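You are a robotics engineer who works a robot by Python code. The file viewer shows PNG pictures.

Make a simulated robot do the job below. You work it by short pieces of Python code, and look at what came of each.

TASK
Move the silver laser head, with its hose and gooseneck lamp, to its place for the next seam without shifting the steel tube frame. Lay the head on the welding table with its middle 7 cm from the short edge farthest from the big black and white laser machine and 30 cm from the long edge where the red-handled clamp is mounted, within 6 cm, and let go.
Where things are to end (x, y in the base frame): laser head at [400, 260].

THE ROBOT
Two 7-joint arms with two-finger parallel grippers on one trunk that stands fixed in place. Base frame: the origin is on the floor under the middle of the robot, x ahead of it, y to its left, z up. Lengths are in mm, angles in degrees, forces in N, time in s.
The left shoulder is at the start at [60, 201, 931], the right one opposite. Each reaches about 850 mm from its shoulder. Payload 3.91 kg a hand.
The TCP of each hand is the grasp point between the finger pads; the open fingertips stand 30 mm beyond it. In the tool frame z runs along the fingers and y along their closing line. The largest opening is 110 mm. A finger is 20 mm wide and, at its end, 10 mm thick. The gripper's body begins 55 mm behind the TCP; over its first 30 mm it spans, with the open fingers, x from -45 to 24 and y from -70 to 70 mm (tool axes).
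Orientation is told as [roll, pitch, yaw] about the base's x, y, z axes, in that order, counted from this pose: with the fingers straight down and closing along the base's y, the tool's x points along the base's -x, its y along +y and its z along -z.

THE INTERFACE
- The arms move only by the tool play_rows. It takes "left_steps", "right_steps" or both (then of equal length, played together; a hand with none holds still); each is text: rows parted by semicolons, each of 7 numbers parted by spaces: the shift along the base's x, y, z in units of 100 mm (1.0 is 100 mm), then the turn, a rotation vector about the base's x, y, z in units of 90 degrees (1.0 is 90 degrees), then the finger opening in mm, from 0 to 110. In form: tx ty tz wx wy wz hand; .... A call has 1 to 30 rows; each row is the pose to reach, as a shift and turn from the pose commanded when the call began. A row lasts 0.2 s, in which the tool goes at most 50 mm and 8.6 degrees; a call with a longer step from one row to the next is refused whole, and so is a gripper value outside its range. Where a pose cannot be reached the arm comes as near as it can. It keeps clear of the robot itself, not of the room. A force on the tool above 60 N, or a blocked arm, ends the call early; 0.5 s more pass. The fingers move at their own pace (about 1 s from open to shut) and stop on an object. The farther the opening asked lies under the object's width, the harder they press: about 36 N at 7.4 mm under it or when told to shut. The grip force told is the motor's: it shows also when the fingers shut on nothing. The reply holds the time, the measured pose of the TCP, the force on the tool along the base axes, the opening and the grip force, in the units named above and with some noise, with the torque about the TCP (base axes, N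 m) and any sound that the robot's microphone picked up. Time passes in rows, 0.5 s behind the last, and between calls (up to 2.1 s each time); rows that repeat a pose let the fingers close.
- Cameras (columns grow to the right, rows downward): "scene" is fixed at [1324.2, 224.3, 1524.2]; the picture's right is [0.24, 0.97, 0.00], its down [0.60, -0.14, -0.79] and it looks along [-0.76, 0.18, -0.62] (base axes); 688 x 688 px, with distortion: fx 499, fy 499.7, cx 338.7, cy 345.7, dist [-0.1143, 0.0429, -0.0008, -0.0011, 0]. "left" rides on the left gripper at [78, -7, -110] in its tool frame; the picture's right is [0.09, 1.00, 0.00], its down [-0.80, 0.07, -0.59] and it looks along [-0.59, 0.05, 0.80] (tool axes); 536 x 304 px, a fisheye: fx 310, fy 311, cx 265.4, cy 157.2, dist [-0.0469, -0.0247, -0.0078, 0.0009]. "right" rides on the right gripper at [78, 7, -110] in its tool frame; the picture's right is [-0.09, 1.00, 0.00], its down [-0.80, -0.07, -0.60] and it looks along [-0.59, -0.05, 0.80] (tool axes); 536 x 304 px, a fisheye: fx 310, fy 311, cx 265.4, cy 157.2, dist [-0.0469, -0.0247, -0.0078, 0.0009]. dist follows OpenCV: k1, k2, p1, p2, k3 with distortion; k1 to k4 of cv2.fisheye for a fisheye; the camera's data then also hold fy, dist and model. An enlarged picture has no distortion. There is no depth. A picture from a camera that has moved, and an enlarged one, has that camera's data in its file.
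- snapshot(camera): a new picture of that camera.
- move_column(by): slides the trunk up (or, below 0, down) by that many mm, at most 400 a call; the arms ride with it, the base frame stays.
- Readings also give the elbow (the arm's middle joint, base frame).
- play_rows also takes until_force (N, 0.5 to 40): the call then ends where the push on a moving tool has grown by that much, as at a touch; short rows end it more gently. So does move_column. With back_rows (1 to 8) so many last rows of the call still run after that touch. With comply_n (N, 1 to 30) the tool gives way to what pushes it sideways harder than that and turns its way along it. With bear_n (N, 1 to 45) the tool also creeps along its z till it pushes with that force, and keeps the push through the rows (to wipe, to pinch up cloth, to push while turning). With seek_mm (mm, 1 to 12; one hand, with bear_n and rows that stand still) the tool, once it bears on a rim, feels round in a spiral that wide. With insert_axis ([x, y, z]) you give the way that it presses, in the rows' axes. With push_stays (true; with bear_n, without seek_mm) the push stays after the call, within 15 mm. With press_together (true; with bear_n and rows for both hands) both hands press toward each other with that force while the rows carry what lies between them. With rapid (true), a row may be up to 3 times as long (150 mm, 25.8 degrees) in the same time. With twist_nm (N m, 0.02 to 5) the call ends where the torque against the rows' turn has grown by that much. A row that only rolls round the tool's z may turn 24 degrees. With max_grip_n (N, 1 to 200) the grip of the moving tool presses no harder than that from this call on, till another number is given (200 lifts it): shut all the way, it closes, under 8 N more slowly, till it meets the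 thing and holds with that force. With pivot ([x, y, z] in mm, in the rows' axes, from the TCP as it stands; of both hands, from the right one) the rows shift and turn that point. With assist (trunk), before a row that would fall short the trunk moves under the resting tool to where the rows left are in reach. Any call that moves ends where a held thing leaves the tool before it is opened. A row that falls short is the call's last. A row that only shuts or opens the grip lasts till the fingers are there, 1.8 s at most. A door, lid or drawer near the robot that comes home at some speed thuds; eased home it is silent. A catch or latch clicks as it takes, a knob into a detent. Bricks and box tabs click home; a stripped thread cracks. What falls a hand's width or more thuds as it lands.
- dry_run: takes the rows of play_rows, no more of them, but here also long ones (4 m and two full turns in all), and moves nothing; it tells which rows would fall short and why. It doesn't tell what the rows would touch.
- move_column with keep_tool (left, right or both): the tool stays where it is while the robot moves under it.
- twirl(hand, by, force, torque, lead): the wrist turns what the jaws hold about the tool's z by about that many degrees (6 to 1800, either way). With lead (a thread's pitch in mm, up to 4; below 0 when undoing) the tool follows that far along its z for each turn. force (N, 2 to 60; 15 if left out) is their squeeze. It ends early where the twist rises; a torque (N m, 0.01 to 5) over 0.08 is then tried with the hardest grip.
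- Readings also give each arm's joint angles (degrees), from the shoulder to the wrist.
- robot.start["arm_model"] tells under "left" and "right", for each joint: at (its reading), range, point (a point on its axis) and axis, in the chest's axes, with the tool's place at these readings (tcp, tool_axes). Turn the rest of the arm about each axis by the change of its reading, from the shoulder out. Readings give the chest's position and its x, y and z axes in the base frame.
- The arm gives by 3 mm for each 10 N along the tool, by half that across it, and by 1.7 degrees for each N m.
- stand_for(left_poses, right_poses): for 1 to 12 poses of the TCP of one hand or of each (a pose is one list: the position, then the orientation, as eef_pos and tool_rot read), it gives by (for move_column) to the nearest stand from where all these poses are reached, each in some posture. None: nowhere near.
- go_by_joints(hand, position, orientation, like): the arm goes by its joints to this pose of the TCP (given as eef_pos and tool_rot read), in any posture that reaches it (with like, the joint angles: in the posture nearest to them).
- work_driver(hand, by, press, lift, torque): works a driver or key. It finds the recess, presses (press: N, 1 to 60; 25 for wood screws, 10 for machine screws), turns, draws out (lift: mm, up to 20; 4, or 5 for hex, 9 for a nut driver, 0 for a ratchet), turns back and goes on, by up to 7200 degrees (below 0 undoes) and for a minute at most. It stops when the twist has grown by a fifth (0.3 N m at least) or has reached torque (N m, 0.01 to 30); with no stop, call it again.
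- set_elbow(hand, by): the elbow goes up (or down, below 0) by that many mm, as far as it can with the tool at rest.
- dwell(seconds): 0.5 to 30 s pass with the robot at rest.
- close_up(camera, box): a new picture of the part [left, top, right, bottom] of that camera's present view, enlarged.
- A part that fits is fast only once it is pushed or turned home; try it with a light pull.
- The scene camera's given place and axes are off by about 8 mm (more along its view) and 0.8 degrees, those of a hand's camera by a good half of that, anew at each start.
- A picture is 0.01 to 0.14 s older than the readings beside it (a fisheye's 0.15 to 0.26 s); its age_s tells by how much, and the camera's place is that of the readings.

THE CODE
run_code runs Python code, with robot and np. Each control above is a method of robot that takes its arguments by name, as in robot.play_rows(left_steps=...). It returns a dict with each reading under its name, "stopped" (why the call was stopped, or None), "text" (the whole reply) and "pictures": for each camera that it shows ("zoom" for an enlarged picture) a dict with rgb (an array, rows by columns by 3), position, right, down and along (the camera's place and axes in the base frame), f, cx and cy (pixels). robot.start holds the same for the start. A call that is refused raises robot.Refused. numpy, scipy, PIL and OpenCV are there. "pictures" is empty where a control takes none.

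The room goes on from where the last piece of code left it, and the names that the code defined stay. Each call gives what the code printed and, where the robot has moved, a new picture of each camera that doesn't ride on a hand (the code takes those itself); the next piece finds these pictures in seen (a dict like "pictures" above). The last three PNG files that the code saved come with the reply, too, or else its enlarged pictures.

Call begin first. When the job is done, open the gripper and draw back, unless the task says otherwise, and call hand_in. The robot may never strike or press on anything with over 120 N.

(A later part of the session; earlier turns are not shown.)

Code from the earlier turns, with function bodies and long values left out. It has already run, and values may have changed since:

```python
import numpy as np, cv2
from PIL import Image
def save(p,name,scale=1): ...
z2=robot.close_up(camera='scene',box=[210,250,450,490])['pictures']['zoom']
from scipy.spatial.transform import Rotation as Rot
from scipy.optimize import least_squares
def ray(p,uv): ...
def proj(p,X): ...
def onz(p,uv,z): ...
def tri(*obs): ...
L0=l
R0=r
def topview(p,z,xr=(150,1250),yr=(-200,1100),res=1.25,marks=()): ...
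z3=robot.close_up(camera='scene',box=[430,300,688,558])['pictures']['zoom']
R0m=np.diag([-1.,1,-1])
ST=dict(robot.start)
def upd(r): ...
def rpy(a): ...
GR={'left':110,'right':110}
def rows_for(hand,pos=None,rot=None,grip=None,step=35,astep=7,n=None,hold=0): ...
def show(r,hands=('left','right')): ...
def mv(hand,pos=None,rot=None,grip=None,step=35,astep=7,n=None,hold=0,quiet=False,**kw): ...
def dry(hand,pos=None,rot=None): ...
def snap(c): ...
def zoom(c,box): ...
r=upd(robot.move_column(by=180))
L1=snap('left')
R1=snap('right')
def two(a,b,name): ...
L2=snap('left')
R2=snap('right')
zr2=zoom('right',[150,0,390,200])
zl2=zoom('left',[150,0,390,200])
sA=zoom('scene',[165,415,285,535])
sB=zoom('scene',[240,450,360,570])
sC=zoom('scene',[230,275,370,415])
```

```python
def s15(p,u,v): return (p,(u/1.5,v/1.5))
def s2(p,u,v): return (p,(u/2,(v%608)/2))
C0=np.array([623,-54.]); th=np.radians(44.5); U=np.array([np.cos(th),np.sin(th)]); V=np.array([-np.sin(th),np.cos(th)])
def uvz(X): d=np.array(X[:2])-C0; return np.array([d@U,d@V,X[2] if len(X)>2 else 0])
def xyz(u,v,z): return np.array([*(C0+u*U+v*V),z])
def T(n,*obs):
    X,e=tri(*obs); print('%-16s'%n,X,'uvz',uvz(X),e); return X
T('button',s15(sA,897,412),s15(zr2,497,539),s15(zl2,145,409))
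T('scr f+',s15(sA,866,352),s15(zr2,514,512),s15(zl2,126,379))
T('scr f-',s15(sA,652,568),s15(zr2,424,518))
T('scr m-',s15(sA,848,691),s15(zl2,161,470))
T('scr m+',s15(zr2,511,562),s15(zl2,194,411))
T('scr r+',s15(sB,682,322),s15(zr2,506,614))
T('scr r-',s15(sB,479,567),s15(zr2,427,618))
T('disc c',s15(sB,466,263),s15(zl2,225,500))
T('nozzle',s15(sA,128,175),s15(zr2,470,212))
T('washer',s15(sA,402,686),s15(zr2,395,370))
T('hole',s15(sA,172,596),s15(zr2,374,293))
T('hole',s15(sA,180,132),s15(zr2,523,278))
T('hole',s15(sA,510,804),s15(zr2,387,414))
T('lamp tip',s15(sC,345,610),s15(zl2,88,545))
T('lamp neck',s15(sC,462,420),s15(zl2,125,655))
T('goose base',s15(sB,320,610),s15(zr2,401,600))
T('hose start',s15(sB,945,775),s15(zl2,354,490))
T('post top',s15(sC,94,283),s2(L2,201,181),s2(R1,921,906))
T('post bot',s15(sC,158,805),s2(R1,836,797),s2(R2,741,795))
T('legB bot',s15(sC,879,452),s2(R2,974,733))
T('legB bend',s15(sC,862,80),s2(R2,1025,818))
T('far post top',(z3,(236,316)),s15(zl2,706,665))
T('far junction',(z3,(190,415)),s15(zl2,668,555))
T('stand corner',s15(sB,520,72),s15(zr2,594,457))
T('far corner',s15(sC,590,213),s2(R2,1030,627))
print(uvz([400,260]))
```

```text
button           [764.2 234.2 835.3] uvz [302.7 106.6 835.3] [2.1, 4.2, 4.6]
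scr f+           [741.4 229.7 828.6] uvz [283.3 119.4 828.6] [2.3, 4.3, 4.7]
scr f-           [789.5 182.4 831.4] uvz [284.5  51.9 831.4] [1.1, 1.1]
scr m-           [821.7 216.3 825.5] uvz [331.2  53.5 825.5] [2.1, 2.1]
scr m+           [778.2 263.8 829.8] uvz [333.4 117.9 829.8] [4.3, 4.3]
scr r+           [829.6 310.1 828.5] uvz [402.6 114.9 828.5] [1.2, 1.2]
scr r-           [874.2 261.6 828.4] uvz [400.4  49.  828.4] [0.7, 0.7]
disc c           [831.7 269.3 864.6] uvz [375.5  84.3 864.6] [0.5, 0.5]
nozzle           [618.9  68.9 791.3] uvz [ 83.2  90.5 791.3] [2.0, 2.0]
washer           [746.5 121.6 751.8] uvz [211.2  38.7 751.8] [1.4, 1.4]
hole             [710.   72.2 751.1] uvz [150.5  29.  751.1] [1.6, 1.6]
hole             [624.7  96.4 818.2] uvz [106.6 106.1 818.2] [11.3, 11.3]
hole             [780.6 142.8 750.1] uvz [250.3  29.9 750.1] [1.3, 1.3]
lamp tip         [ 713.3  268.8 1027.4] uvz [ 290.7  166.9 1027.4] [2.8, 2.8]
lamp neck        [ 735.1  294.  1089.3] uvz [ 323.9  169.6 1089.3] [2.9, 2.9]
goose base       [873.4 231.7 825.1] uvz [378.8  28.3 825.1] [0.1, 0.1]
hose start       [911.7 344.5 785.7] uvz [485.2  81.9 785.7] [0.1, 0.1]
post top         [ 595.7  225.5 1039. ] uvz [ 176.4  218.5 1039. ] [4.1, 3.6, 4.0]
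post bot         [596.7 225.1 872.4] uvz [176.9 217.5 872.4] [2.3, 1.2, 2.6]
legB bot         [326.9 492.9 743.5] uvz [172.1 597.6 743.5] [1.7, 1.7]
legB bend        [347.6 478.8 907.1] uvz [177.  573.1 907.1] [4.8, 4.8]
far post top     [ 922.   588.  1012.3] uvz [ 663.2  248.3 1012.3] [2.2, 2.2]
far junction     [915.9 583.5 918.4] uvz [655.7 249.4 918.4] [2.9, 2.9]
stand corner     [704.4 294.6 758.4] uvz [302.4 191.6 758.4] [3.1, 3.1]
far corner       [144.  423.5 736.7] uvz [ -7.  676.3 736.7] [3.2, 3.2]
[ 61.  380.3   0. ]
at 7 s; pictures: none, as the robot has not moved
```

```python
AM=robot.start['arm_model']
def fk(hand,q,chest=None):
    m=AM[hand]; Rm=np.eye(3); t=np.zeros(3); pts=[]; axs=[]
    for i in range(7):
        p=np.array(m['point'][i]); a=np.array(m['axis'][i]); a=a/np.linalg.norm(a)
        pts.append(Rm@p+t); axs.append(Rm@a)
        Ri=Rot.from_rotvec(a*np.radians(q[i]-m['at'][i])).as_matrix()
        t=Rm@(p-Ri@p)+t; Rm=Rm@Ri
    tcp=Rm@np.array(m['tcp'])+t; Rt=Rm@np.array(m['tool_axes']).T
    c=np.array(ST['chest position'] if chest is None else chest,float)
    return tcp+c,Rt,np.array(pts)+c,np.array(axs)
for h in('left','right'):
    p,Rt,pts,ax=fk(h,ST[h+'_joint angles']); print(h,p,ST[h+'_eef_pos'],Rot.from_matrix(Rt@R0m.T).as_euler('xyz',degrees=True),pts[3],ST[h+'_elbow'])
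T('cab corner',s2(R0,331,802),s2(R1,359,760))
T('cab switch',s2(R2,98,640),s2(L2,48,315),s2(R1,303,1005))
T('cab c2',s2(R0,428,770),s2(R1,438,741))
T('cab c3',s2(R0,407,842),s2(R1,423,794))
mv('right',[640,-130,1130],[0,-25,65])
R3=snap('right'); save(R3,'a.png',2)
zr3=zoom('right',[150,0,390,200]); save(zr3,'b.png',1.5)
```

```text
left [ 538.3  477.6 1262.8] [538.8, 479.9, 1260.3] [  0.3 -12.3 -20. ] [ 238.4  355.6 1353.3] [237.5, 356.7, 1352.9]
right [ 557.9  -62.5 1201.9] [559.7, -60.3, 1200.3] [  0.2 -12.4  44.8] [ 244.7 -226.  1393.1] [244.6, -225.9, 1392.3]
cab corner       [ 723.9 -372.8  329.5] uvz [-151.5 -298.1  329.5] [0.4, 0.4]
cab switch       [ 737.  -286.   940.6] uvz [ -81.3 -245.4  940.6] [7.2, 7.5, 2.9]
cab c2           [ 817.3 -284.4    6.3] uvz [ -22.9 -300.5    6.3] [2.4, 2.4]
cab c3           [ 802.6 -264.4  337.7] uvz [ -19.4 -276.   337.7] [1.7, 1.7]
t 8.6 stopped None
right pos [640.1, -129.6, 1127.8] rot [-0.7, -25.1, 65.3] F [-0.3, 0.3, -0.6] T [-0.01, 0.0, 0.01] w 110.3 gf 0.1 
   q [-1.5, 44.3, 11.2, 55.0, -7.1, 70.2, -56.7] elbow [296.8, -280.0, 1340.5]
  | right joints allow a turn about the tool's z of: [250.0, -130.0]
  | chest position: [2.8, -0.1, 1110.3]
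at 9 s; pictures: scene, a.png, b.png
```

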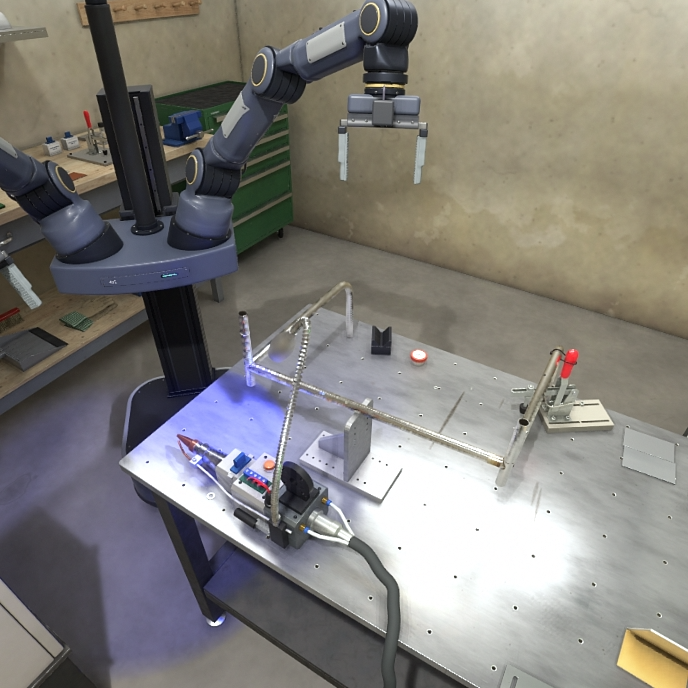

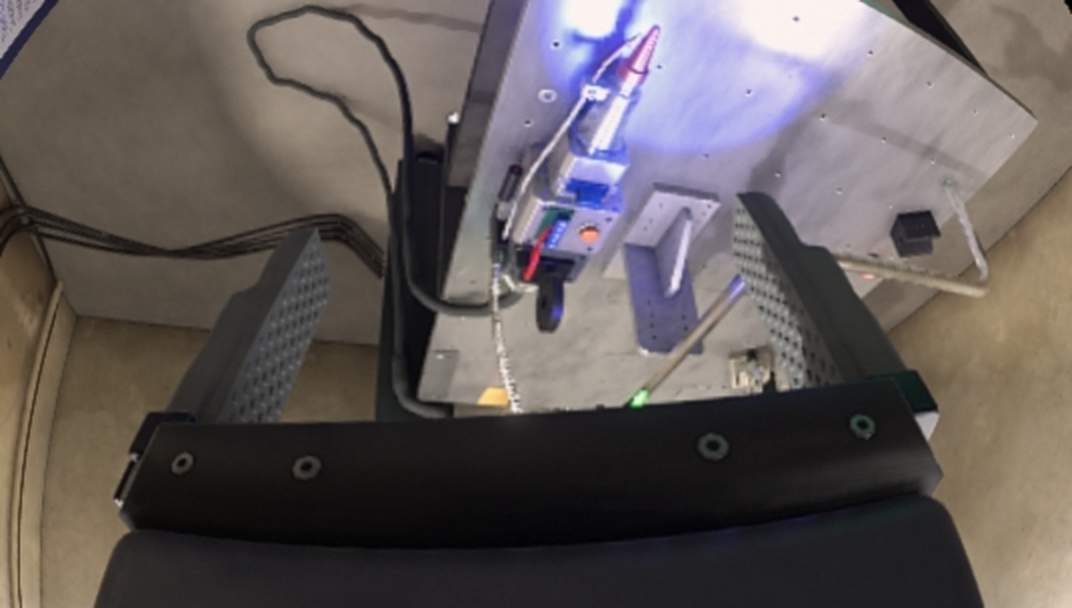

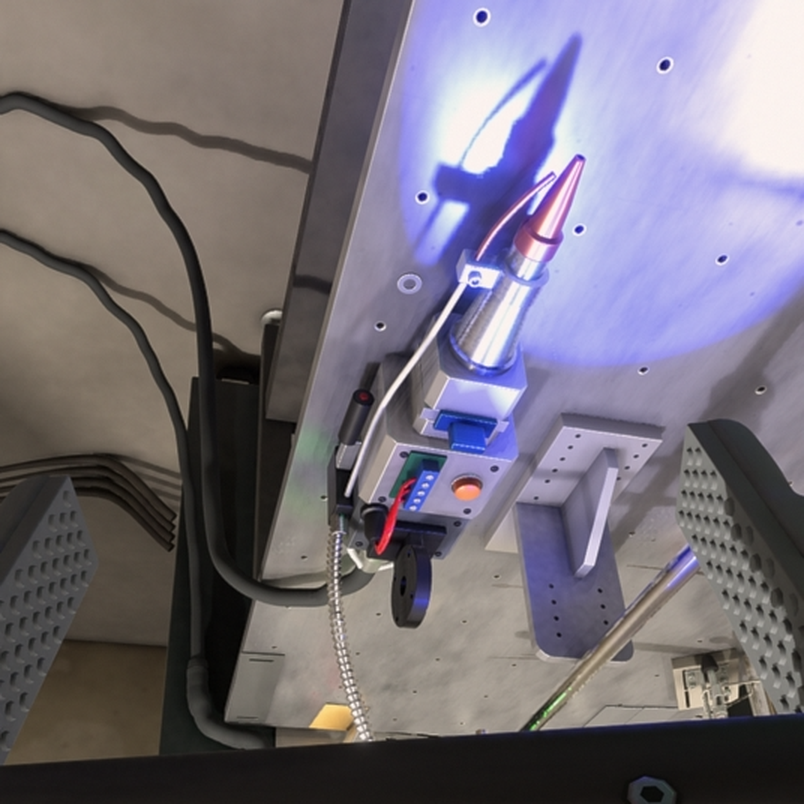

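```python
mv('right',[620,-100,1130],[0,-55,65])
R4=snap('right')
zr4=zoom('right',[150,0,390,200]); save(zr4,'a.png',1.5)
mv('left',[560,470,1200],[0,-35,-35])
L4=snap('left')
zl4=zoom('left',[150,0,390,200]); save(zl4,'b.png',1.5)
two(L4,R4,'hands.png')
```

```text
t 10.0 stopped None
right pos [619.1, -99.6, 1132.4] rot [0.4, -55.0, 64.5] F [-0.4, -0.6, -0.6] T [0.03, -0.02, -0.02] w 110.3 gf 0.0 
   q [18.1, 39.0, 29.7, 77.1, 15.8, 45.1, -76.0] elbow [262.5, -353.4, 1334.0]
  | right joints allow a turn about the tool's z of: [270.0, -140.0]
  | chest position: [2.6, -0.1, 1110.3]
t 11.1 stopped None
left pos [560.3, 470.3, 1199.9] rot [0.0, -34.9, -35.1] F [0.4, 0.3, 0.1] T [-0.02, -0.04, 0.0] w 110.1 gf 0.0 
   q [35.4, 27.3, 11.1, 52.3, 8.8, 76.2, -67.1] elbow [187.4, 388.9, 1359.9]
  | left joints allow a turn about the tool's z of: [110.0, -250.0]
  | chest position: [2.5, 0.2, 1110.3]
at 11 s; pictures: scene, a.png, b.png, hands.png
```

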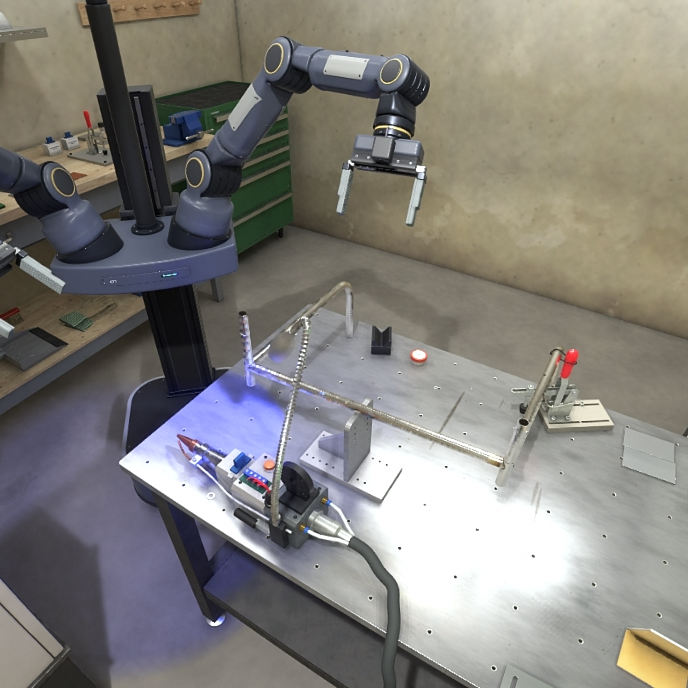

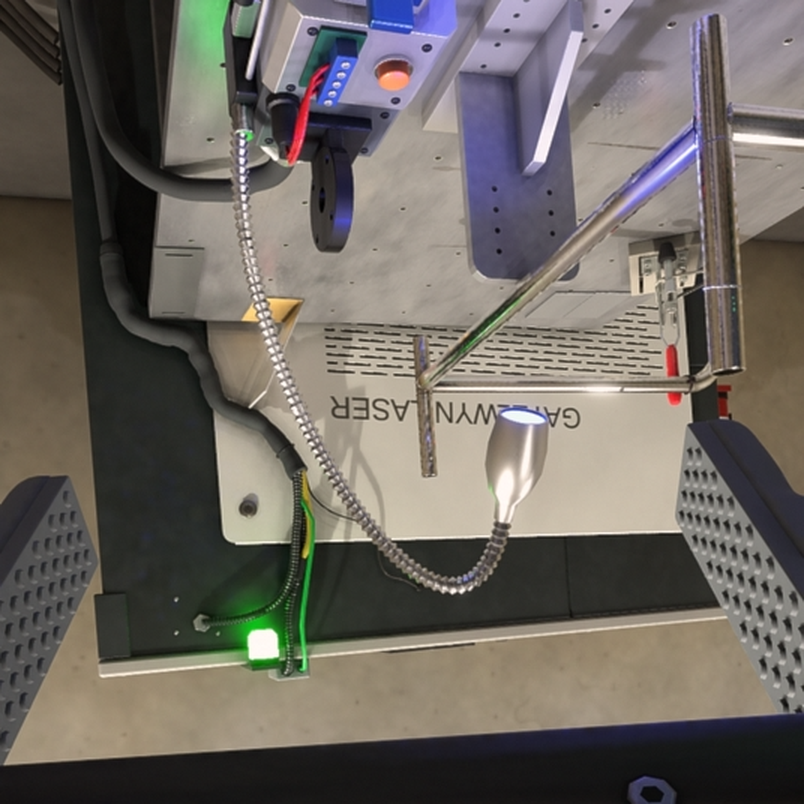

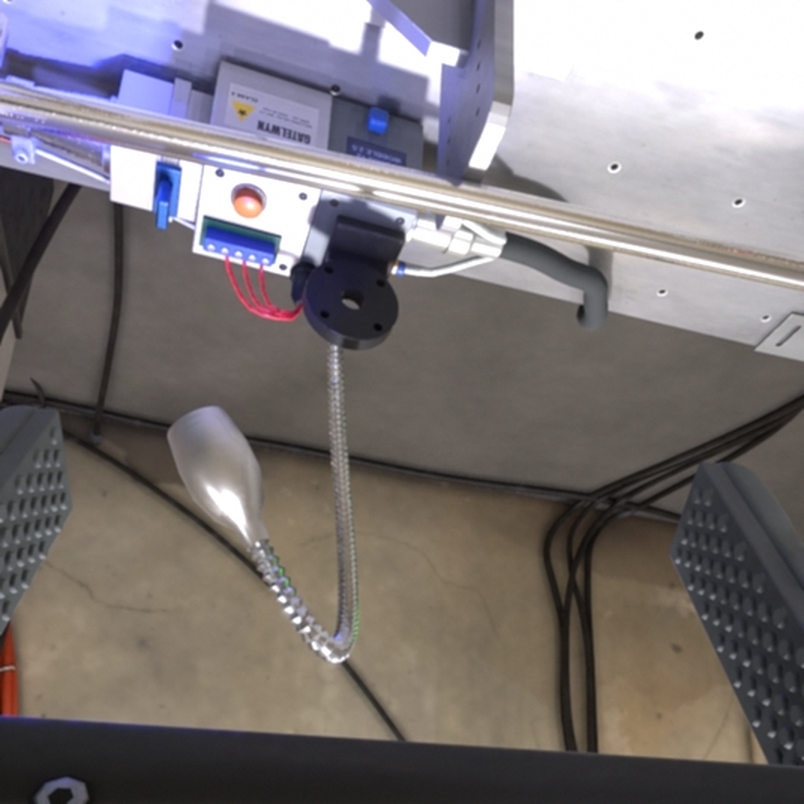

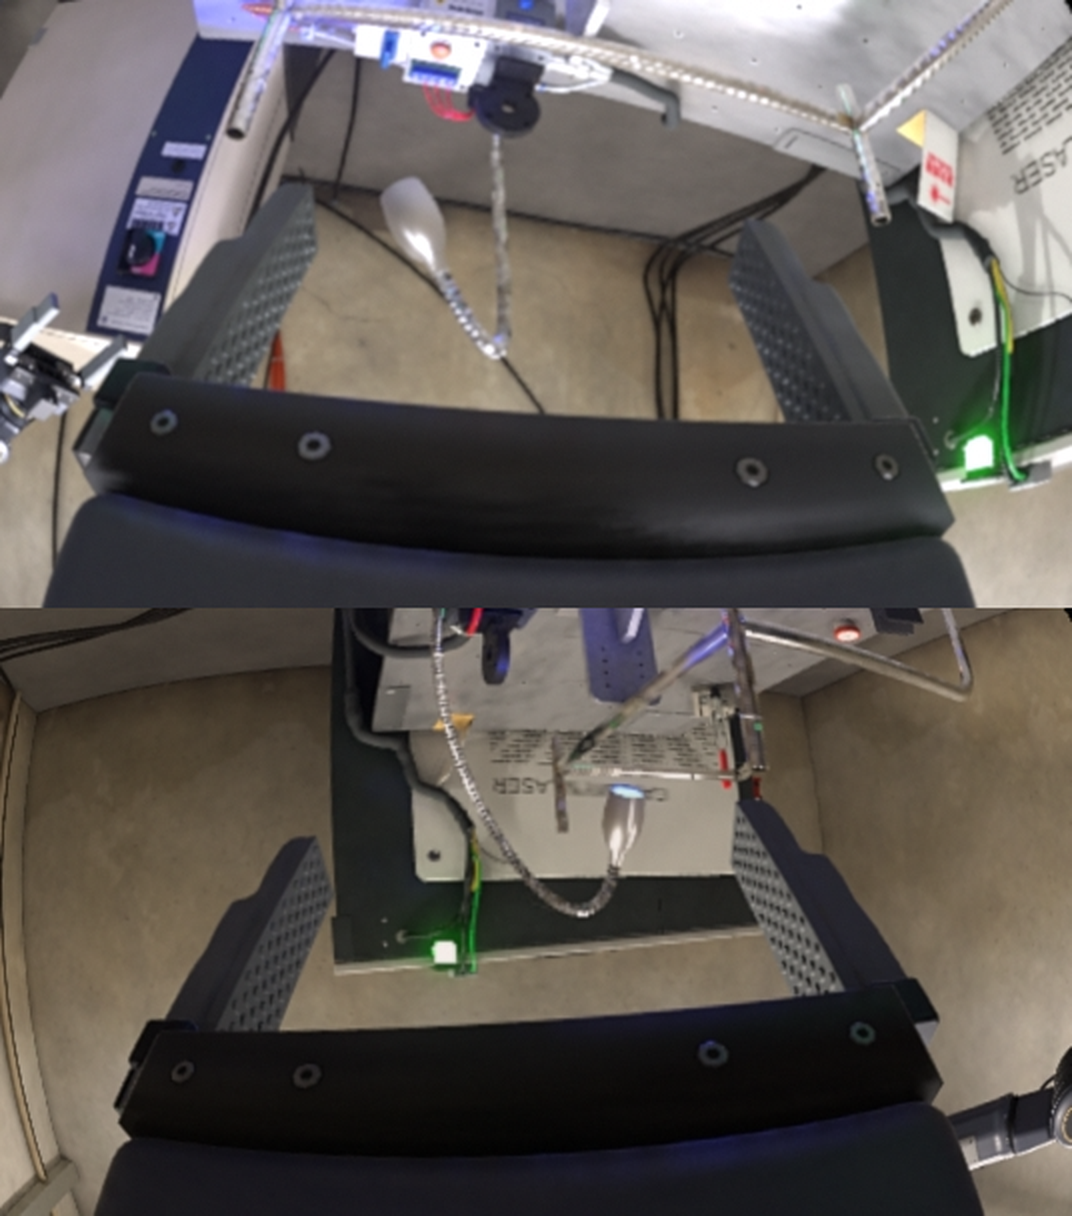

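```python
PIC=dict(sA=(sA,'s',1.5),sB=(sB,'s',1.5),sC=(sC,'s',1.5),z3=(z3,'s',1),z2=(z2,'s',1),zr2=(zr2,'r',1.5),zr3=(zr3,'r',1.5),zr4=(zr4,'r',1.5),zl2=(zl2,'l',1.5),zl4=(zl4,'l',1.5),
 L0=(L0,'l',2),L1=(L1,'l',2),L2=(L2,'l',2),L4=(L4,'l',2),R0=(R0,'r',2),R1=(R1,'r',2),R2=(R2,'r',2),R3=(R3,'r',2),R4=(R4,'r',2))
OB={
'button':dict(sA=(897,412),zr2=(497,539),zl2=(145,409),zr3=(467,489),zr4=(394,76),zl4=(248,203),sB=(266,118)),
'f+':dict(sA=(866,352),sB=(235,60),zr2=(514,512),zl2=(126,379),zr3=(495,469),zr4=(427,48),zl4=(219,173)),
'f-':dict(sA=(652,568),sB=(21,275),zr2=(424,518)),
'm+':dict(zr2=(511,562),zl2=(194,411),zr3=(467,511),zr4=(395,101),zl4=(303,196)),
'm-':dict(sA=(848,691),sB=(218,399),zl2=(161,470),zl4=(283,267)),
'r+':dict(sB=(682,322),zr2=(506,614)),
'r-':dict(sB=(479,567),zr2=(427,618)),
'posttop':dict(sC=(94,283),L2=(201,181),R1=(921,298),L4=(235,132)),
'neck':dict(sC=(462,420),zr4=(503,522),zl4=(257,543),zl2=(125,655)),
'disc+':dict(zl2=(225,500),zl4=(352,300)),
'disc-':dict(sB=(466,263),zr3=(402,585),zr4=(322,198)),
'washer':dict(sA=(402,686),zr2=(395,370),zr3=(409,283)),
'h150_30':dict(sA=(172,596),zr2=(374,293),zr3=(422,197),R0=(682,340)),
'h250_30':dict(sA=(510,804),zr2=(387,414),zr3=(380,325)),
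'h150_130':dict(sA=(484,296),zr2=(523,278),zr3=(579,229)),
'h50_130':dict(sA=(180,132),zr2=(528,118),zr3=(665,65),R0=(690,192),L0=(143,227)),
'h50_30':dict(zr2=(357,136),zr3=(482,17),R0=(601,277)),
'h150_230':dict(sA=(750,38),zr2=(674,264),zr3=(722,259),R0=(853,188)),
'h50_230':dict(zr2=(702,99),R0=(783,103),L0=(191,155)),
'nozzle':dict(sA=(126,176),zr2=(470,212),zr3=(581,157)),
'fartop':dict(z3=(236,316),zl2=(706,665),L4=(882,220)),
'jar':dict(z2=(596,299),L0=(786,167),L1=(724,99),R1=(1043,75),R2=(940,246)),
'screwA':dict(sA=(265,371),zr2=(425,343),zr3=(475,280)),
}
def corr(p,x):
    B=np.stack([p['right'],p['down'],p['along']],1).astype(float)
    q=dict(p); Bn=B@Rot.from_rotvec(np.radians(x[:3])).as_matrix()
    q['right'],q['down'],q['along']=Bn.T; q['position']=np.array(p['position'])+B@x[3:6]; return q
names=list(OB)
X0=np.array([tri(*[(PIC[k][0],((np.array(uv)+.5)/PIC[k][2]-.5)) for k,uv in OB[n].items()])[0] for n in names])
for k in PIC: print(k,np.round(PIC[k][0]['along'],3).tolist(),end='; ')
def res(x):
    cx={'s':x[0:6],'l':x[6:12],'r':x[12:18]}; P=x[18:].reshape(-1,3); out=[]
    cams={k:corr(v[0],cx[v[1]]) for k,v in PIC.items()}
    for i,n in enumerate(names):
        for k,uv in OB[n].items():
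            c=cams[k]; e=proj(c,P[i])[0]-((np.array(uv)+.5)/PIC[k][2]-.5)
            out+=list(e/c['f']*np.linalg.norm(P[i]-c['position'])/1.0)
    out+=list(x[0:3]/0.6)+list(x[3:6]/7)+list(x[6:9]/0.4)+list(x[9:12]/3)+list(x[12:15]/0.4)+list(x[15:18]/3)
    g=lambda n:P[names.index(n)]
    for a,b in [('h150_30','h250_30'),('h150_30','h150_130'),('h50_30','h50_130'),('h50_30','h150_30'),('h150_130','h150_230'),('h50_130','h50_230')]:
        out+=[(np.linalg.norm(g(a)-g(b))-100)/0.5,(g(a)[2]-g(b)[2])/0.5]
    return np.array(out)
sol=least_squares(res,np.r_[np.zeros(18),X0.ravel()],loss='soft_l1')
CX={'s':sol.x[0:6],'l':sol.x[6:12],'r':sol.x[12:18]}
print(); print({k:np.round(v,2).tolist() for k,v in CX.items()}, np.sqrt(np.mean(sol.fun**2)))
PT=dict(zip(names,sol.x[18:].reshape(-1,3)))
for n in names: print('%-10s'%n,PT[n],uvz(PT[n]))
```

```text
sA [-0.765, 0.185, -0.617]; sB [-0.765, 0.185, -0.617]; sC [-0.765, 0.185, -0.617]; z3 [-0.765, 0.185, -0.617]; z2 [-0.765, 0.185, -0.617]; zr2 [0.565, 0.494, -0.661]; zr3 [0.419, 0.773, -0.476]; zr4 [0.47, 0.882, 0.024]; zl2 [0.722, -0.205, -0.661]; zl4 [0.805, -0.5, -0.32]; L0 [0.59, 0.052, -0.805]; L1 [0.591, 0.051, -0.805]; L2 [0.722, -0.205, -0.661]; L4 [0.805, -0.5, -0.32]; R0 [0.591, -0.054, -0.804]; R1 [0.59, -0.055, -0.806]; R2 [0.565, 0.494, -0.661]; R3 [0.419, 0.773, -0.476]; R4 [0.47, 0.882, 0.024]; 
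{'s': [-1.06, -0.01, -0.88, -4.38, -28.32, -6.78], 'l': [-0.3, 0.23, -0.18, 2.32, 11.39, -12.83], 'r': [-0.23, 0.13, -0.12, 0.42, 8.85, -10.5]} 1.7567850741431128
button     [766.2 234.3 851.4] [304.2 105.3 851.4]
f+         [743.4 229.9 845.1] [284.9 118.1 845.1]
f-         [789.7 181.9 845.5] [284.2  51.5 845.5]
m+         [780.  264.5 847.5] [335.3 117.1 847.5]
m-         [826.1 217.  844.4] [334.8  50.9 844.4]
r+         [828.6 310.1 843.8] [401.8 115.6 843.8]
r-         [873.4 261.9 843.6] [400.   49.8 843.6]
posttop    [ 596.2  224.  1052.5] [ 175.8  217.1 1052.5]
neck       [ 738.3  292.7 1107.9] [ 325.3  166.5 1107.9]
disc+      [791.1 299.8 936.3] [367.9 134.5 936.3]
disc-      [838.4 267.1 890.6] [378.7  78.1 890.6]
washer     [748.7 121.4 763.7] [212.6  37.1 763.7]
h150_30    [712.4  72.2 761. ] [152.2  27.3 761. ]
h250_30    [782.6 143.5 761.4] [252.2  29.  761.4]
h150_130   [641.  142.6 760.6] [150.6 127.6 760.6]
h50_130    [570.8  71.1 760.7] [ 50.5 125.8 760.7]
h50_30     [642.1   0.9 760.7] [ 52.1  25.7 760.7]
h150_230   [569.9 213.1 760.4] [149.4 227.7 760.4]
h50_230    [499.1 141.5 760.7] [ 48.7 226.2 760.7]
nozzle     [621.1  67.1 800.7] [ 83.5  87.7 800.7]
fartop     [ 917.   588.2 1034.9] [ 659.8  251.9 1034.9]
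jar        [465.6 628.9 778.3] [366.4 597.4 778.3]
screwA     [696.3 100.5 813. ] [160.6  58.8 813. ]
at 11 s; pictures: none, as the robot has not moved
```

```python
def report(x):
    cx={'s':x[0:6],'l':x[6:12],'r':x[12:18]}; P=x[18:].reshape(-1,3)
    cams={k:corr(v[0],cx[v[1]]) for k,v in PIC.items()}
    for i,n in enumerate(names):
        s=''
        for k,uv in OB[n].items():
            c=cams[k]; e=proj(c,P[i])[0]-((np.array(uv)+.5)/PIC[k][2]-.5)
            e=e/c['f']*np.linalg.norm(P[i]-c['position'])
            s+=' %s(%.1f,%.1f)'%(k,*e)
        print(n,s)
report(sol.x)
for k in ['zr2','R2','zr3','R3','zr4','R4','zl2','L2','zl4','L4']: print(k,{a:(np.round(b,3).tolist() if a!='model' else b) for a,b in PIC[k][0].items() if a not in('rgb','dist')})
```

```text
button  sA(-0.3,-0.5) zr2(0.4,-1.0) zl2(-0.7,2.8) zr3(0.7,1.0) zr4(-1.2,-0.0) zl4(2.2,-6.1) sB(-0.3,0.2)
f+  sA(-0.4,-1.1) sB(-0.3,-0.9) zr2(0.7,-0.5) zl2(-0.1,3.2) zr3(-0.3,0.5) zr4(-2.2,-0.6) zl4(2.7,-6.8)
f-  sA(0.1,-0.4) sB(0.3,0.0) zr2(-0.6,-0.2)
m+  zr2(0.4,-0.1) zl2(-2.3,4.1) zr3(0.2,0.9) zr4(-0.5,-0.3) zl4(0.6,-6.2)
m-  sA(-0.3,-0.3) sB(-0.4,-0.2) zl2(-0.5,1.8) zl4(3.2,-10.2)
r+  sB(-0.2,0.2) zr2(0.3,0.1)
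r-  sB(0.1,-0.1) zr2(-0.2,-0.1)
posttop  sC(-0.8,0.2) L2(0.7,-0.0) R1(0.6,-3.8) L4(0.3,2.4)
neck  sC(0.8,0.3) zr4(0.6,-3.7) zl4(0.1,0.3) zl2(-0.9,1.7)
disc+  zl2(-0.1,-0.1) zl4(0.1,0.1)
disc-  sB(0.1,-0.2) zr3(-0.1,-0.3) zr4(-0.1,0.1)
washer  sA(0.2,0.1) zr2(-1.4,0.1) zr3(1.2,0.0)
h150_30  sA(0.9,0.5) zr2(-0.9,-0.3) zr3(2.9,-0.2) R0(0.3,-0.6)
h250_30  sA(0.9,0.8) zr2(-0.7,-0.3) zr3(1.1,-1.4)
h150_130  sA(-0.7,0.5) zr2(-1.3,-0.1) zr3(1.9,2.0)
h50_130  sA(-0.4,-0.7) zr2(-1.7,-0.3) zr3(3.6,4.2) R0(0.1,0.3) L0(1.3,-0.8)
h50_30  zr2(-1.0,0.0) zr3(4.4,1.6) R0(-0.3,0.1)
h150_230  sA(-0.3,-0.4) zr2(-1.5,-0.5) zr3(0.6,4.1) R0(-0.1,0.4)
h50_230  zr2(-1.4,-0.4) R0(-0.1,0.2) L0(-0.0,0.3)
nozzle  sA(0.1,0.5) zr2(-2.2,-0.9) zr3(2.0,2.0)
fartop  z3(0.1,-0.2) zl2(-2.2,1.5) L4(4.6,-2.6)
jar  z2(1.8,0.6) L0(-2.5,-0.1) L1(-1.2,-0.8) R1(1.5,-0.7) R2(0.4,2.1)
screwA  sA(-0.1,0.6) zr2(-0.9,-0.4) zr3(1.9,0.9)
zr2 {'position': [486.0, -126.0, 1290.8], 'right': [-0.642, 0.766, 0.024], 'down': [0.518, 0.411, 0.75], 'along': [0.565, 0.494, -0.661], 'f': 576.0, 'cx': 255.8, 'cy': 401.1, 'age_s': 0.236}
R2 {'position': [486.0, -126.0, 1290.8], 'right': [-0.642, 0.766, 0.024], 'down': [0.518, 0.411, 0.75], 'along': [0.565, 0.494, -0.661], 'f': 310.0, 'cx': 265.4, 'cy': 157.2, 'fy': 311.0, 'model': 'fisheye', 'age_s': 0.236}
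zr3 {'position': [585.0, -232.5, 1195.4], 'right': [-0.871, 0.49, 0.028], 'down': [0.255, 0.403, 0.879], 'along': [0.419, 0.773, -0.476], 'f': 576.0, 'cx': 255.8, 'cy': 401.1, 'age_s': 0.241}
R3 {'position': [585.0, -232.5, 1195.4], 'right': [-0.871, 0.49, 0.028], 'down': [0.255, 0.403, 0.879], 'along': [0.419, 0.773, -0.476], 'f': 310.0, 'cx': 265.4, 'cy': 157.2, 'fy': 311.0, 'model': 'fisheye', 'age_s': 0.241}
zr4 {'position': [557.1, -218.7, 1132.4], 'right': [-0.881, 0.467, 0.078], 'down': [0.057, -0.057, 0.997], 'along': [0.47, 0.882, 0.024], 'f': 576.0, 'cx': 255.8, 'cy': 401.1, 'age_s': 0.239}
R4 {'position': [557.1, -218.7, 1132.4], 'right': [-0.881, 0.467, 0.078], 'down': [0.057, -0.057, 0.997], 'along': [0.47, 0.882, 0.024], 'f': 310.0, 'cx': 265.4, 'cy': 157.2, 'fy': 311.0, 'model': 'fisheye', 'age_s': 0.239}
zl2 {'position': [442.2, 506.4, 1350.7], 'right': [0.259, 0.966, -0.016], 'down': [0.642, -0.159, 0.75], 'along': [0.722, -0.205, -0.661], 'f': 576.0, 'cx': 255.8, 'cy': 401.1, 'age_s': 0.248}
L2 {'position': [442.2, 506.4, 1350.7], 'right': [0.259, 0.966, -0.016], 'down': [0.642, -0.159, 0.75], 'along': [0.722, -0.205, -0.661], 'f': 310.0, 'cx': 265.4, 'cy': 157.2, 'fy': 311.0, 'model': 'fisheye', 'age_s': 0.248}
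zl4 {'position': [452.4, 537.0, 1245.1], 'right': [0.513, 0.857, -0.049], 'down': [0.299, -0.125, 0.946], 'along': [0.805, -0.5, -0.32], 'f': 576.0, 'cx': 255.8, 'cy': 401.1, 'age_s': 0.233}
L4 {'position': [452.4, 537.0, 1245.1], 'right': [0.513, 0.857, -0.049], 'down': [0.299, -0.125, 0.946], 'along': [0.805, -0.5, -0.32], 'f': 310.0, 'cx': 265.4, 'cy': 157.2, 'fy': 311.0, 'model': 'fisheye', 'age_s': 0.233}
at 11 s; pictures: none, as the robot has not moved
```

```python
r=upd(robot.dwell(seconds=1.0)); show(r)
zr4b=zoom('right',[150,0,390,200]); save(zr4b,'a.png',1.5)
zl4b=zoom('left',[150,0,390,200]); save(zl4b,'b.png',1.5)
for a,b in((zr4,zr4b),(zl4,zl4b)):
    print(a['position'],b['position'],np.round(a['along'],4).tolist(),np.round(b['along'],4).tolist())
    g=lambda p:cv2.cvtColor(p['rgb'].astype(np.uint8),cv2.COLOR_RGB2GRAY)[:300].astype(np.float32)
    print(cv2.phaseCorrelate(g(a),g(b)))
```

```text
t 12.1 stopped None
left pos [560.4, 470.0, 1200.1] rot [0.1, -34.9, -34.9] F [-0.4, 0.2, -0.2] T [0.0, -0.02, 0.0] w 110.1 gf 0.0 
   q [35.3, 27.3, 11.1, 52.3, 8.7, 76.2, -66.9] elbow [187.4, 388.9, 1359.9]
right pos [619.1, -99.5, 1132.2] rot [0.7, -55.0, 64.5] F [-0.5, -0.3, 0.6] T [-0.01, 0.03, 0.01] w 110.3 gf 0.0 
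   q [18.0, 39.1, 29.7, 77.0, 15.8, 45.2, -75.9] elbow [263.1, -351.2, 1337.4]
  | chest position: [2.5, -0.1, 1110.3]
[ 557.1 -218.7 1132.4] [ 557.2 -218.6 1132.4] [0.4702, 0.8823, 0.0235] [0.4693, 0.8828, 0.0232]
((-2.496116117884071, -8.676173665681233), 0.5511265399132246)
[ 452.4  537.  1245.1] [ 450.8  537.3 1246.1] [0.8049, -0.4997, -0.3202] [0.805, -0.4995, -0.3202]
((0.3433663310227075, 0.4413561507047348), 0.08306998123357326)
at 12 s; pictures: scene, a.png, b.png
```

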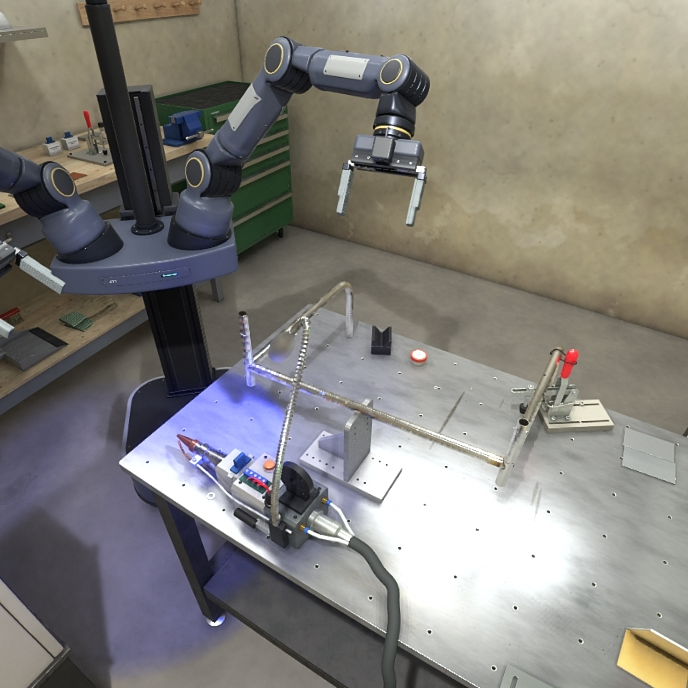

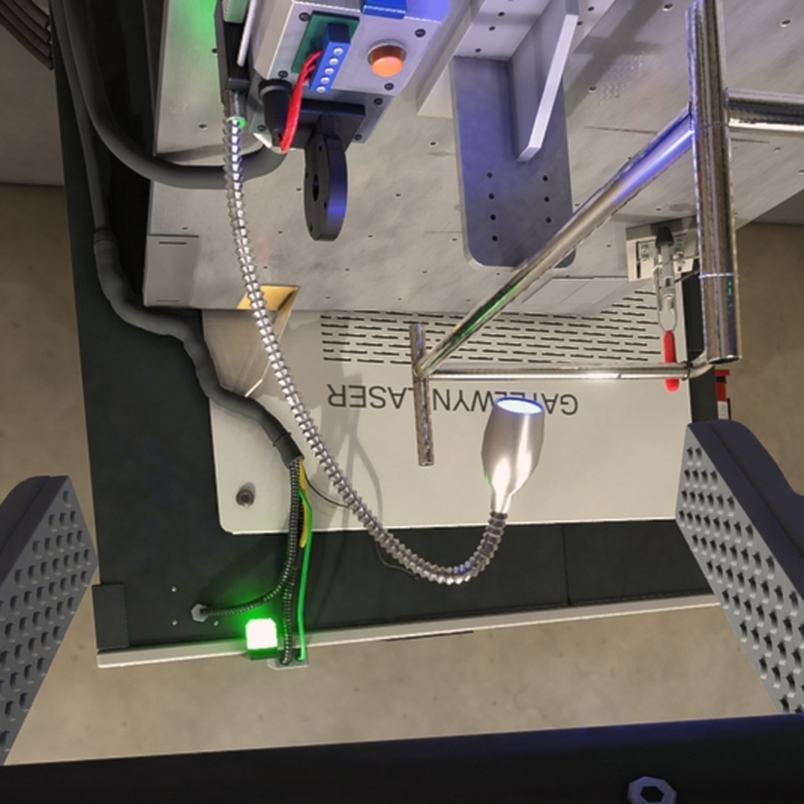

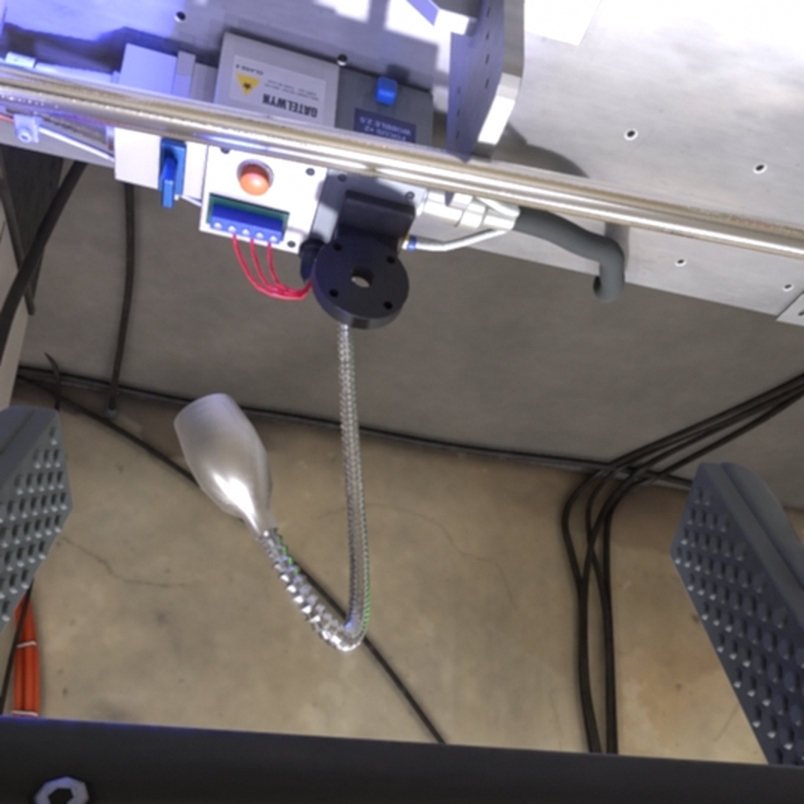

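```python
mv('right',[640,-20,1050],[0,-15,55],quiet=True)
mv('left',[590,380,1230],[0,-5,-30],quiet=True)
r=upd(robot.dwell(seconds=1.0)); show(r)
R5=snap('right'); L5=snap('left')
zr5=zoom('right',[160,0,380,200]); save(zr5,'a.png',1.9)
zl5=zoom('left',[160,0,380,200]); save(zl5,'b.png',1.9)
two(L5,R5,'hands.png')
```

```text
t 16.2 stopped None
left pos [591.3, 378.3, 1228.9] rot [0.0, -5.0, -30.0] F [0.1, 0.3, 0.2] T [0.06, -0.02, 0.02] w 110.1 gf 0.1 
   q [7.1, 42.1, 0.1, 25.5, -17.5, 104.8, -43.4] elbow [286.8, 316.6, 1337.0]
right pos [640.2, -22.3, 1049.1] rot [0.0, -15.0, 55.1] F [-0.6, -0.3, 0.2] T [0.0, -0.01, 0.0] w 110.3 gf 0.0 
   q [-17.7, 56.0, 0.0, 53.8, -11.0, 64.6, -34.6] elbow [324.9, -184.6, 1318.6]
  | chest position: [1.4, 1.4, 1111.8]
at 16 s; pictures: scene, a.png, b.png, hands.png
```

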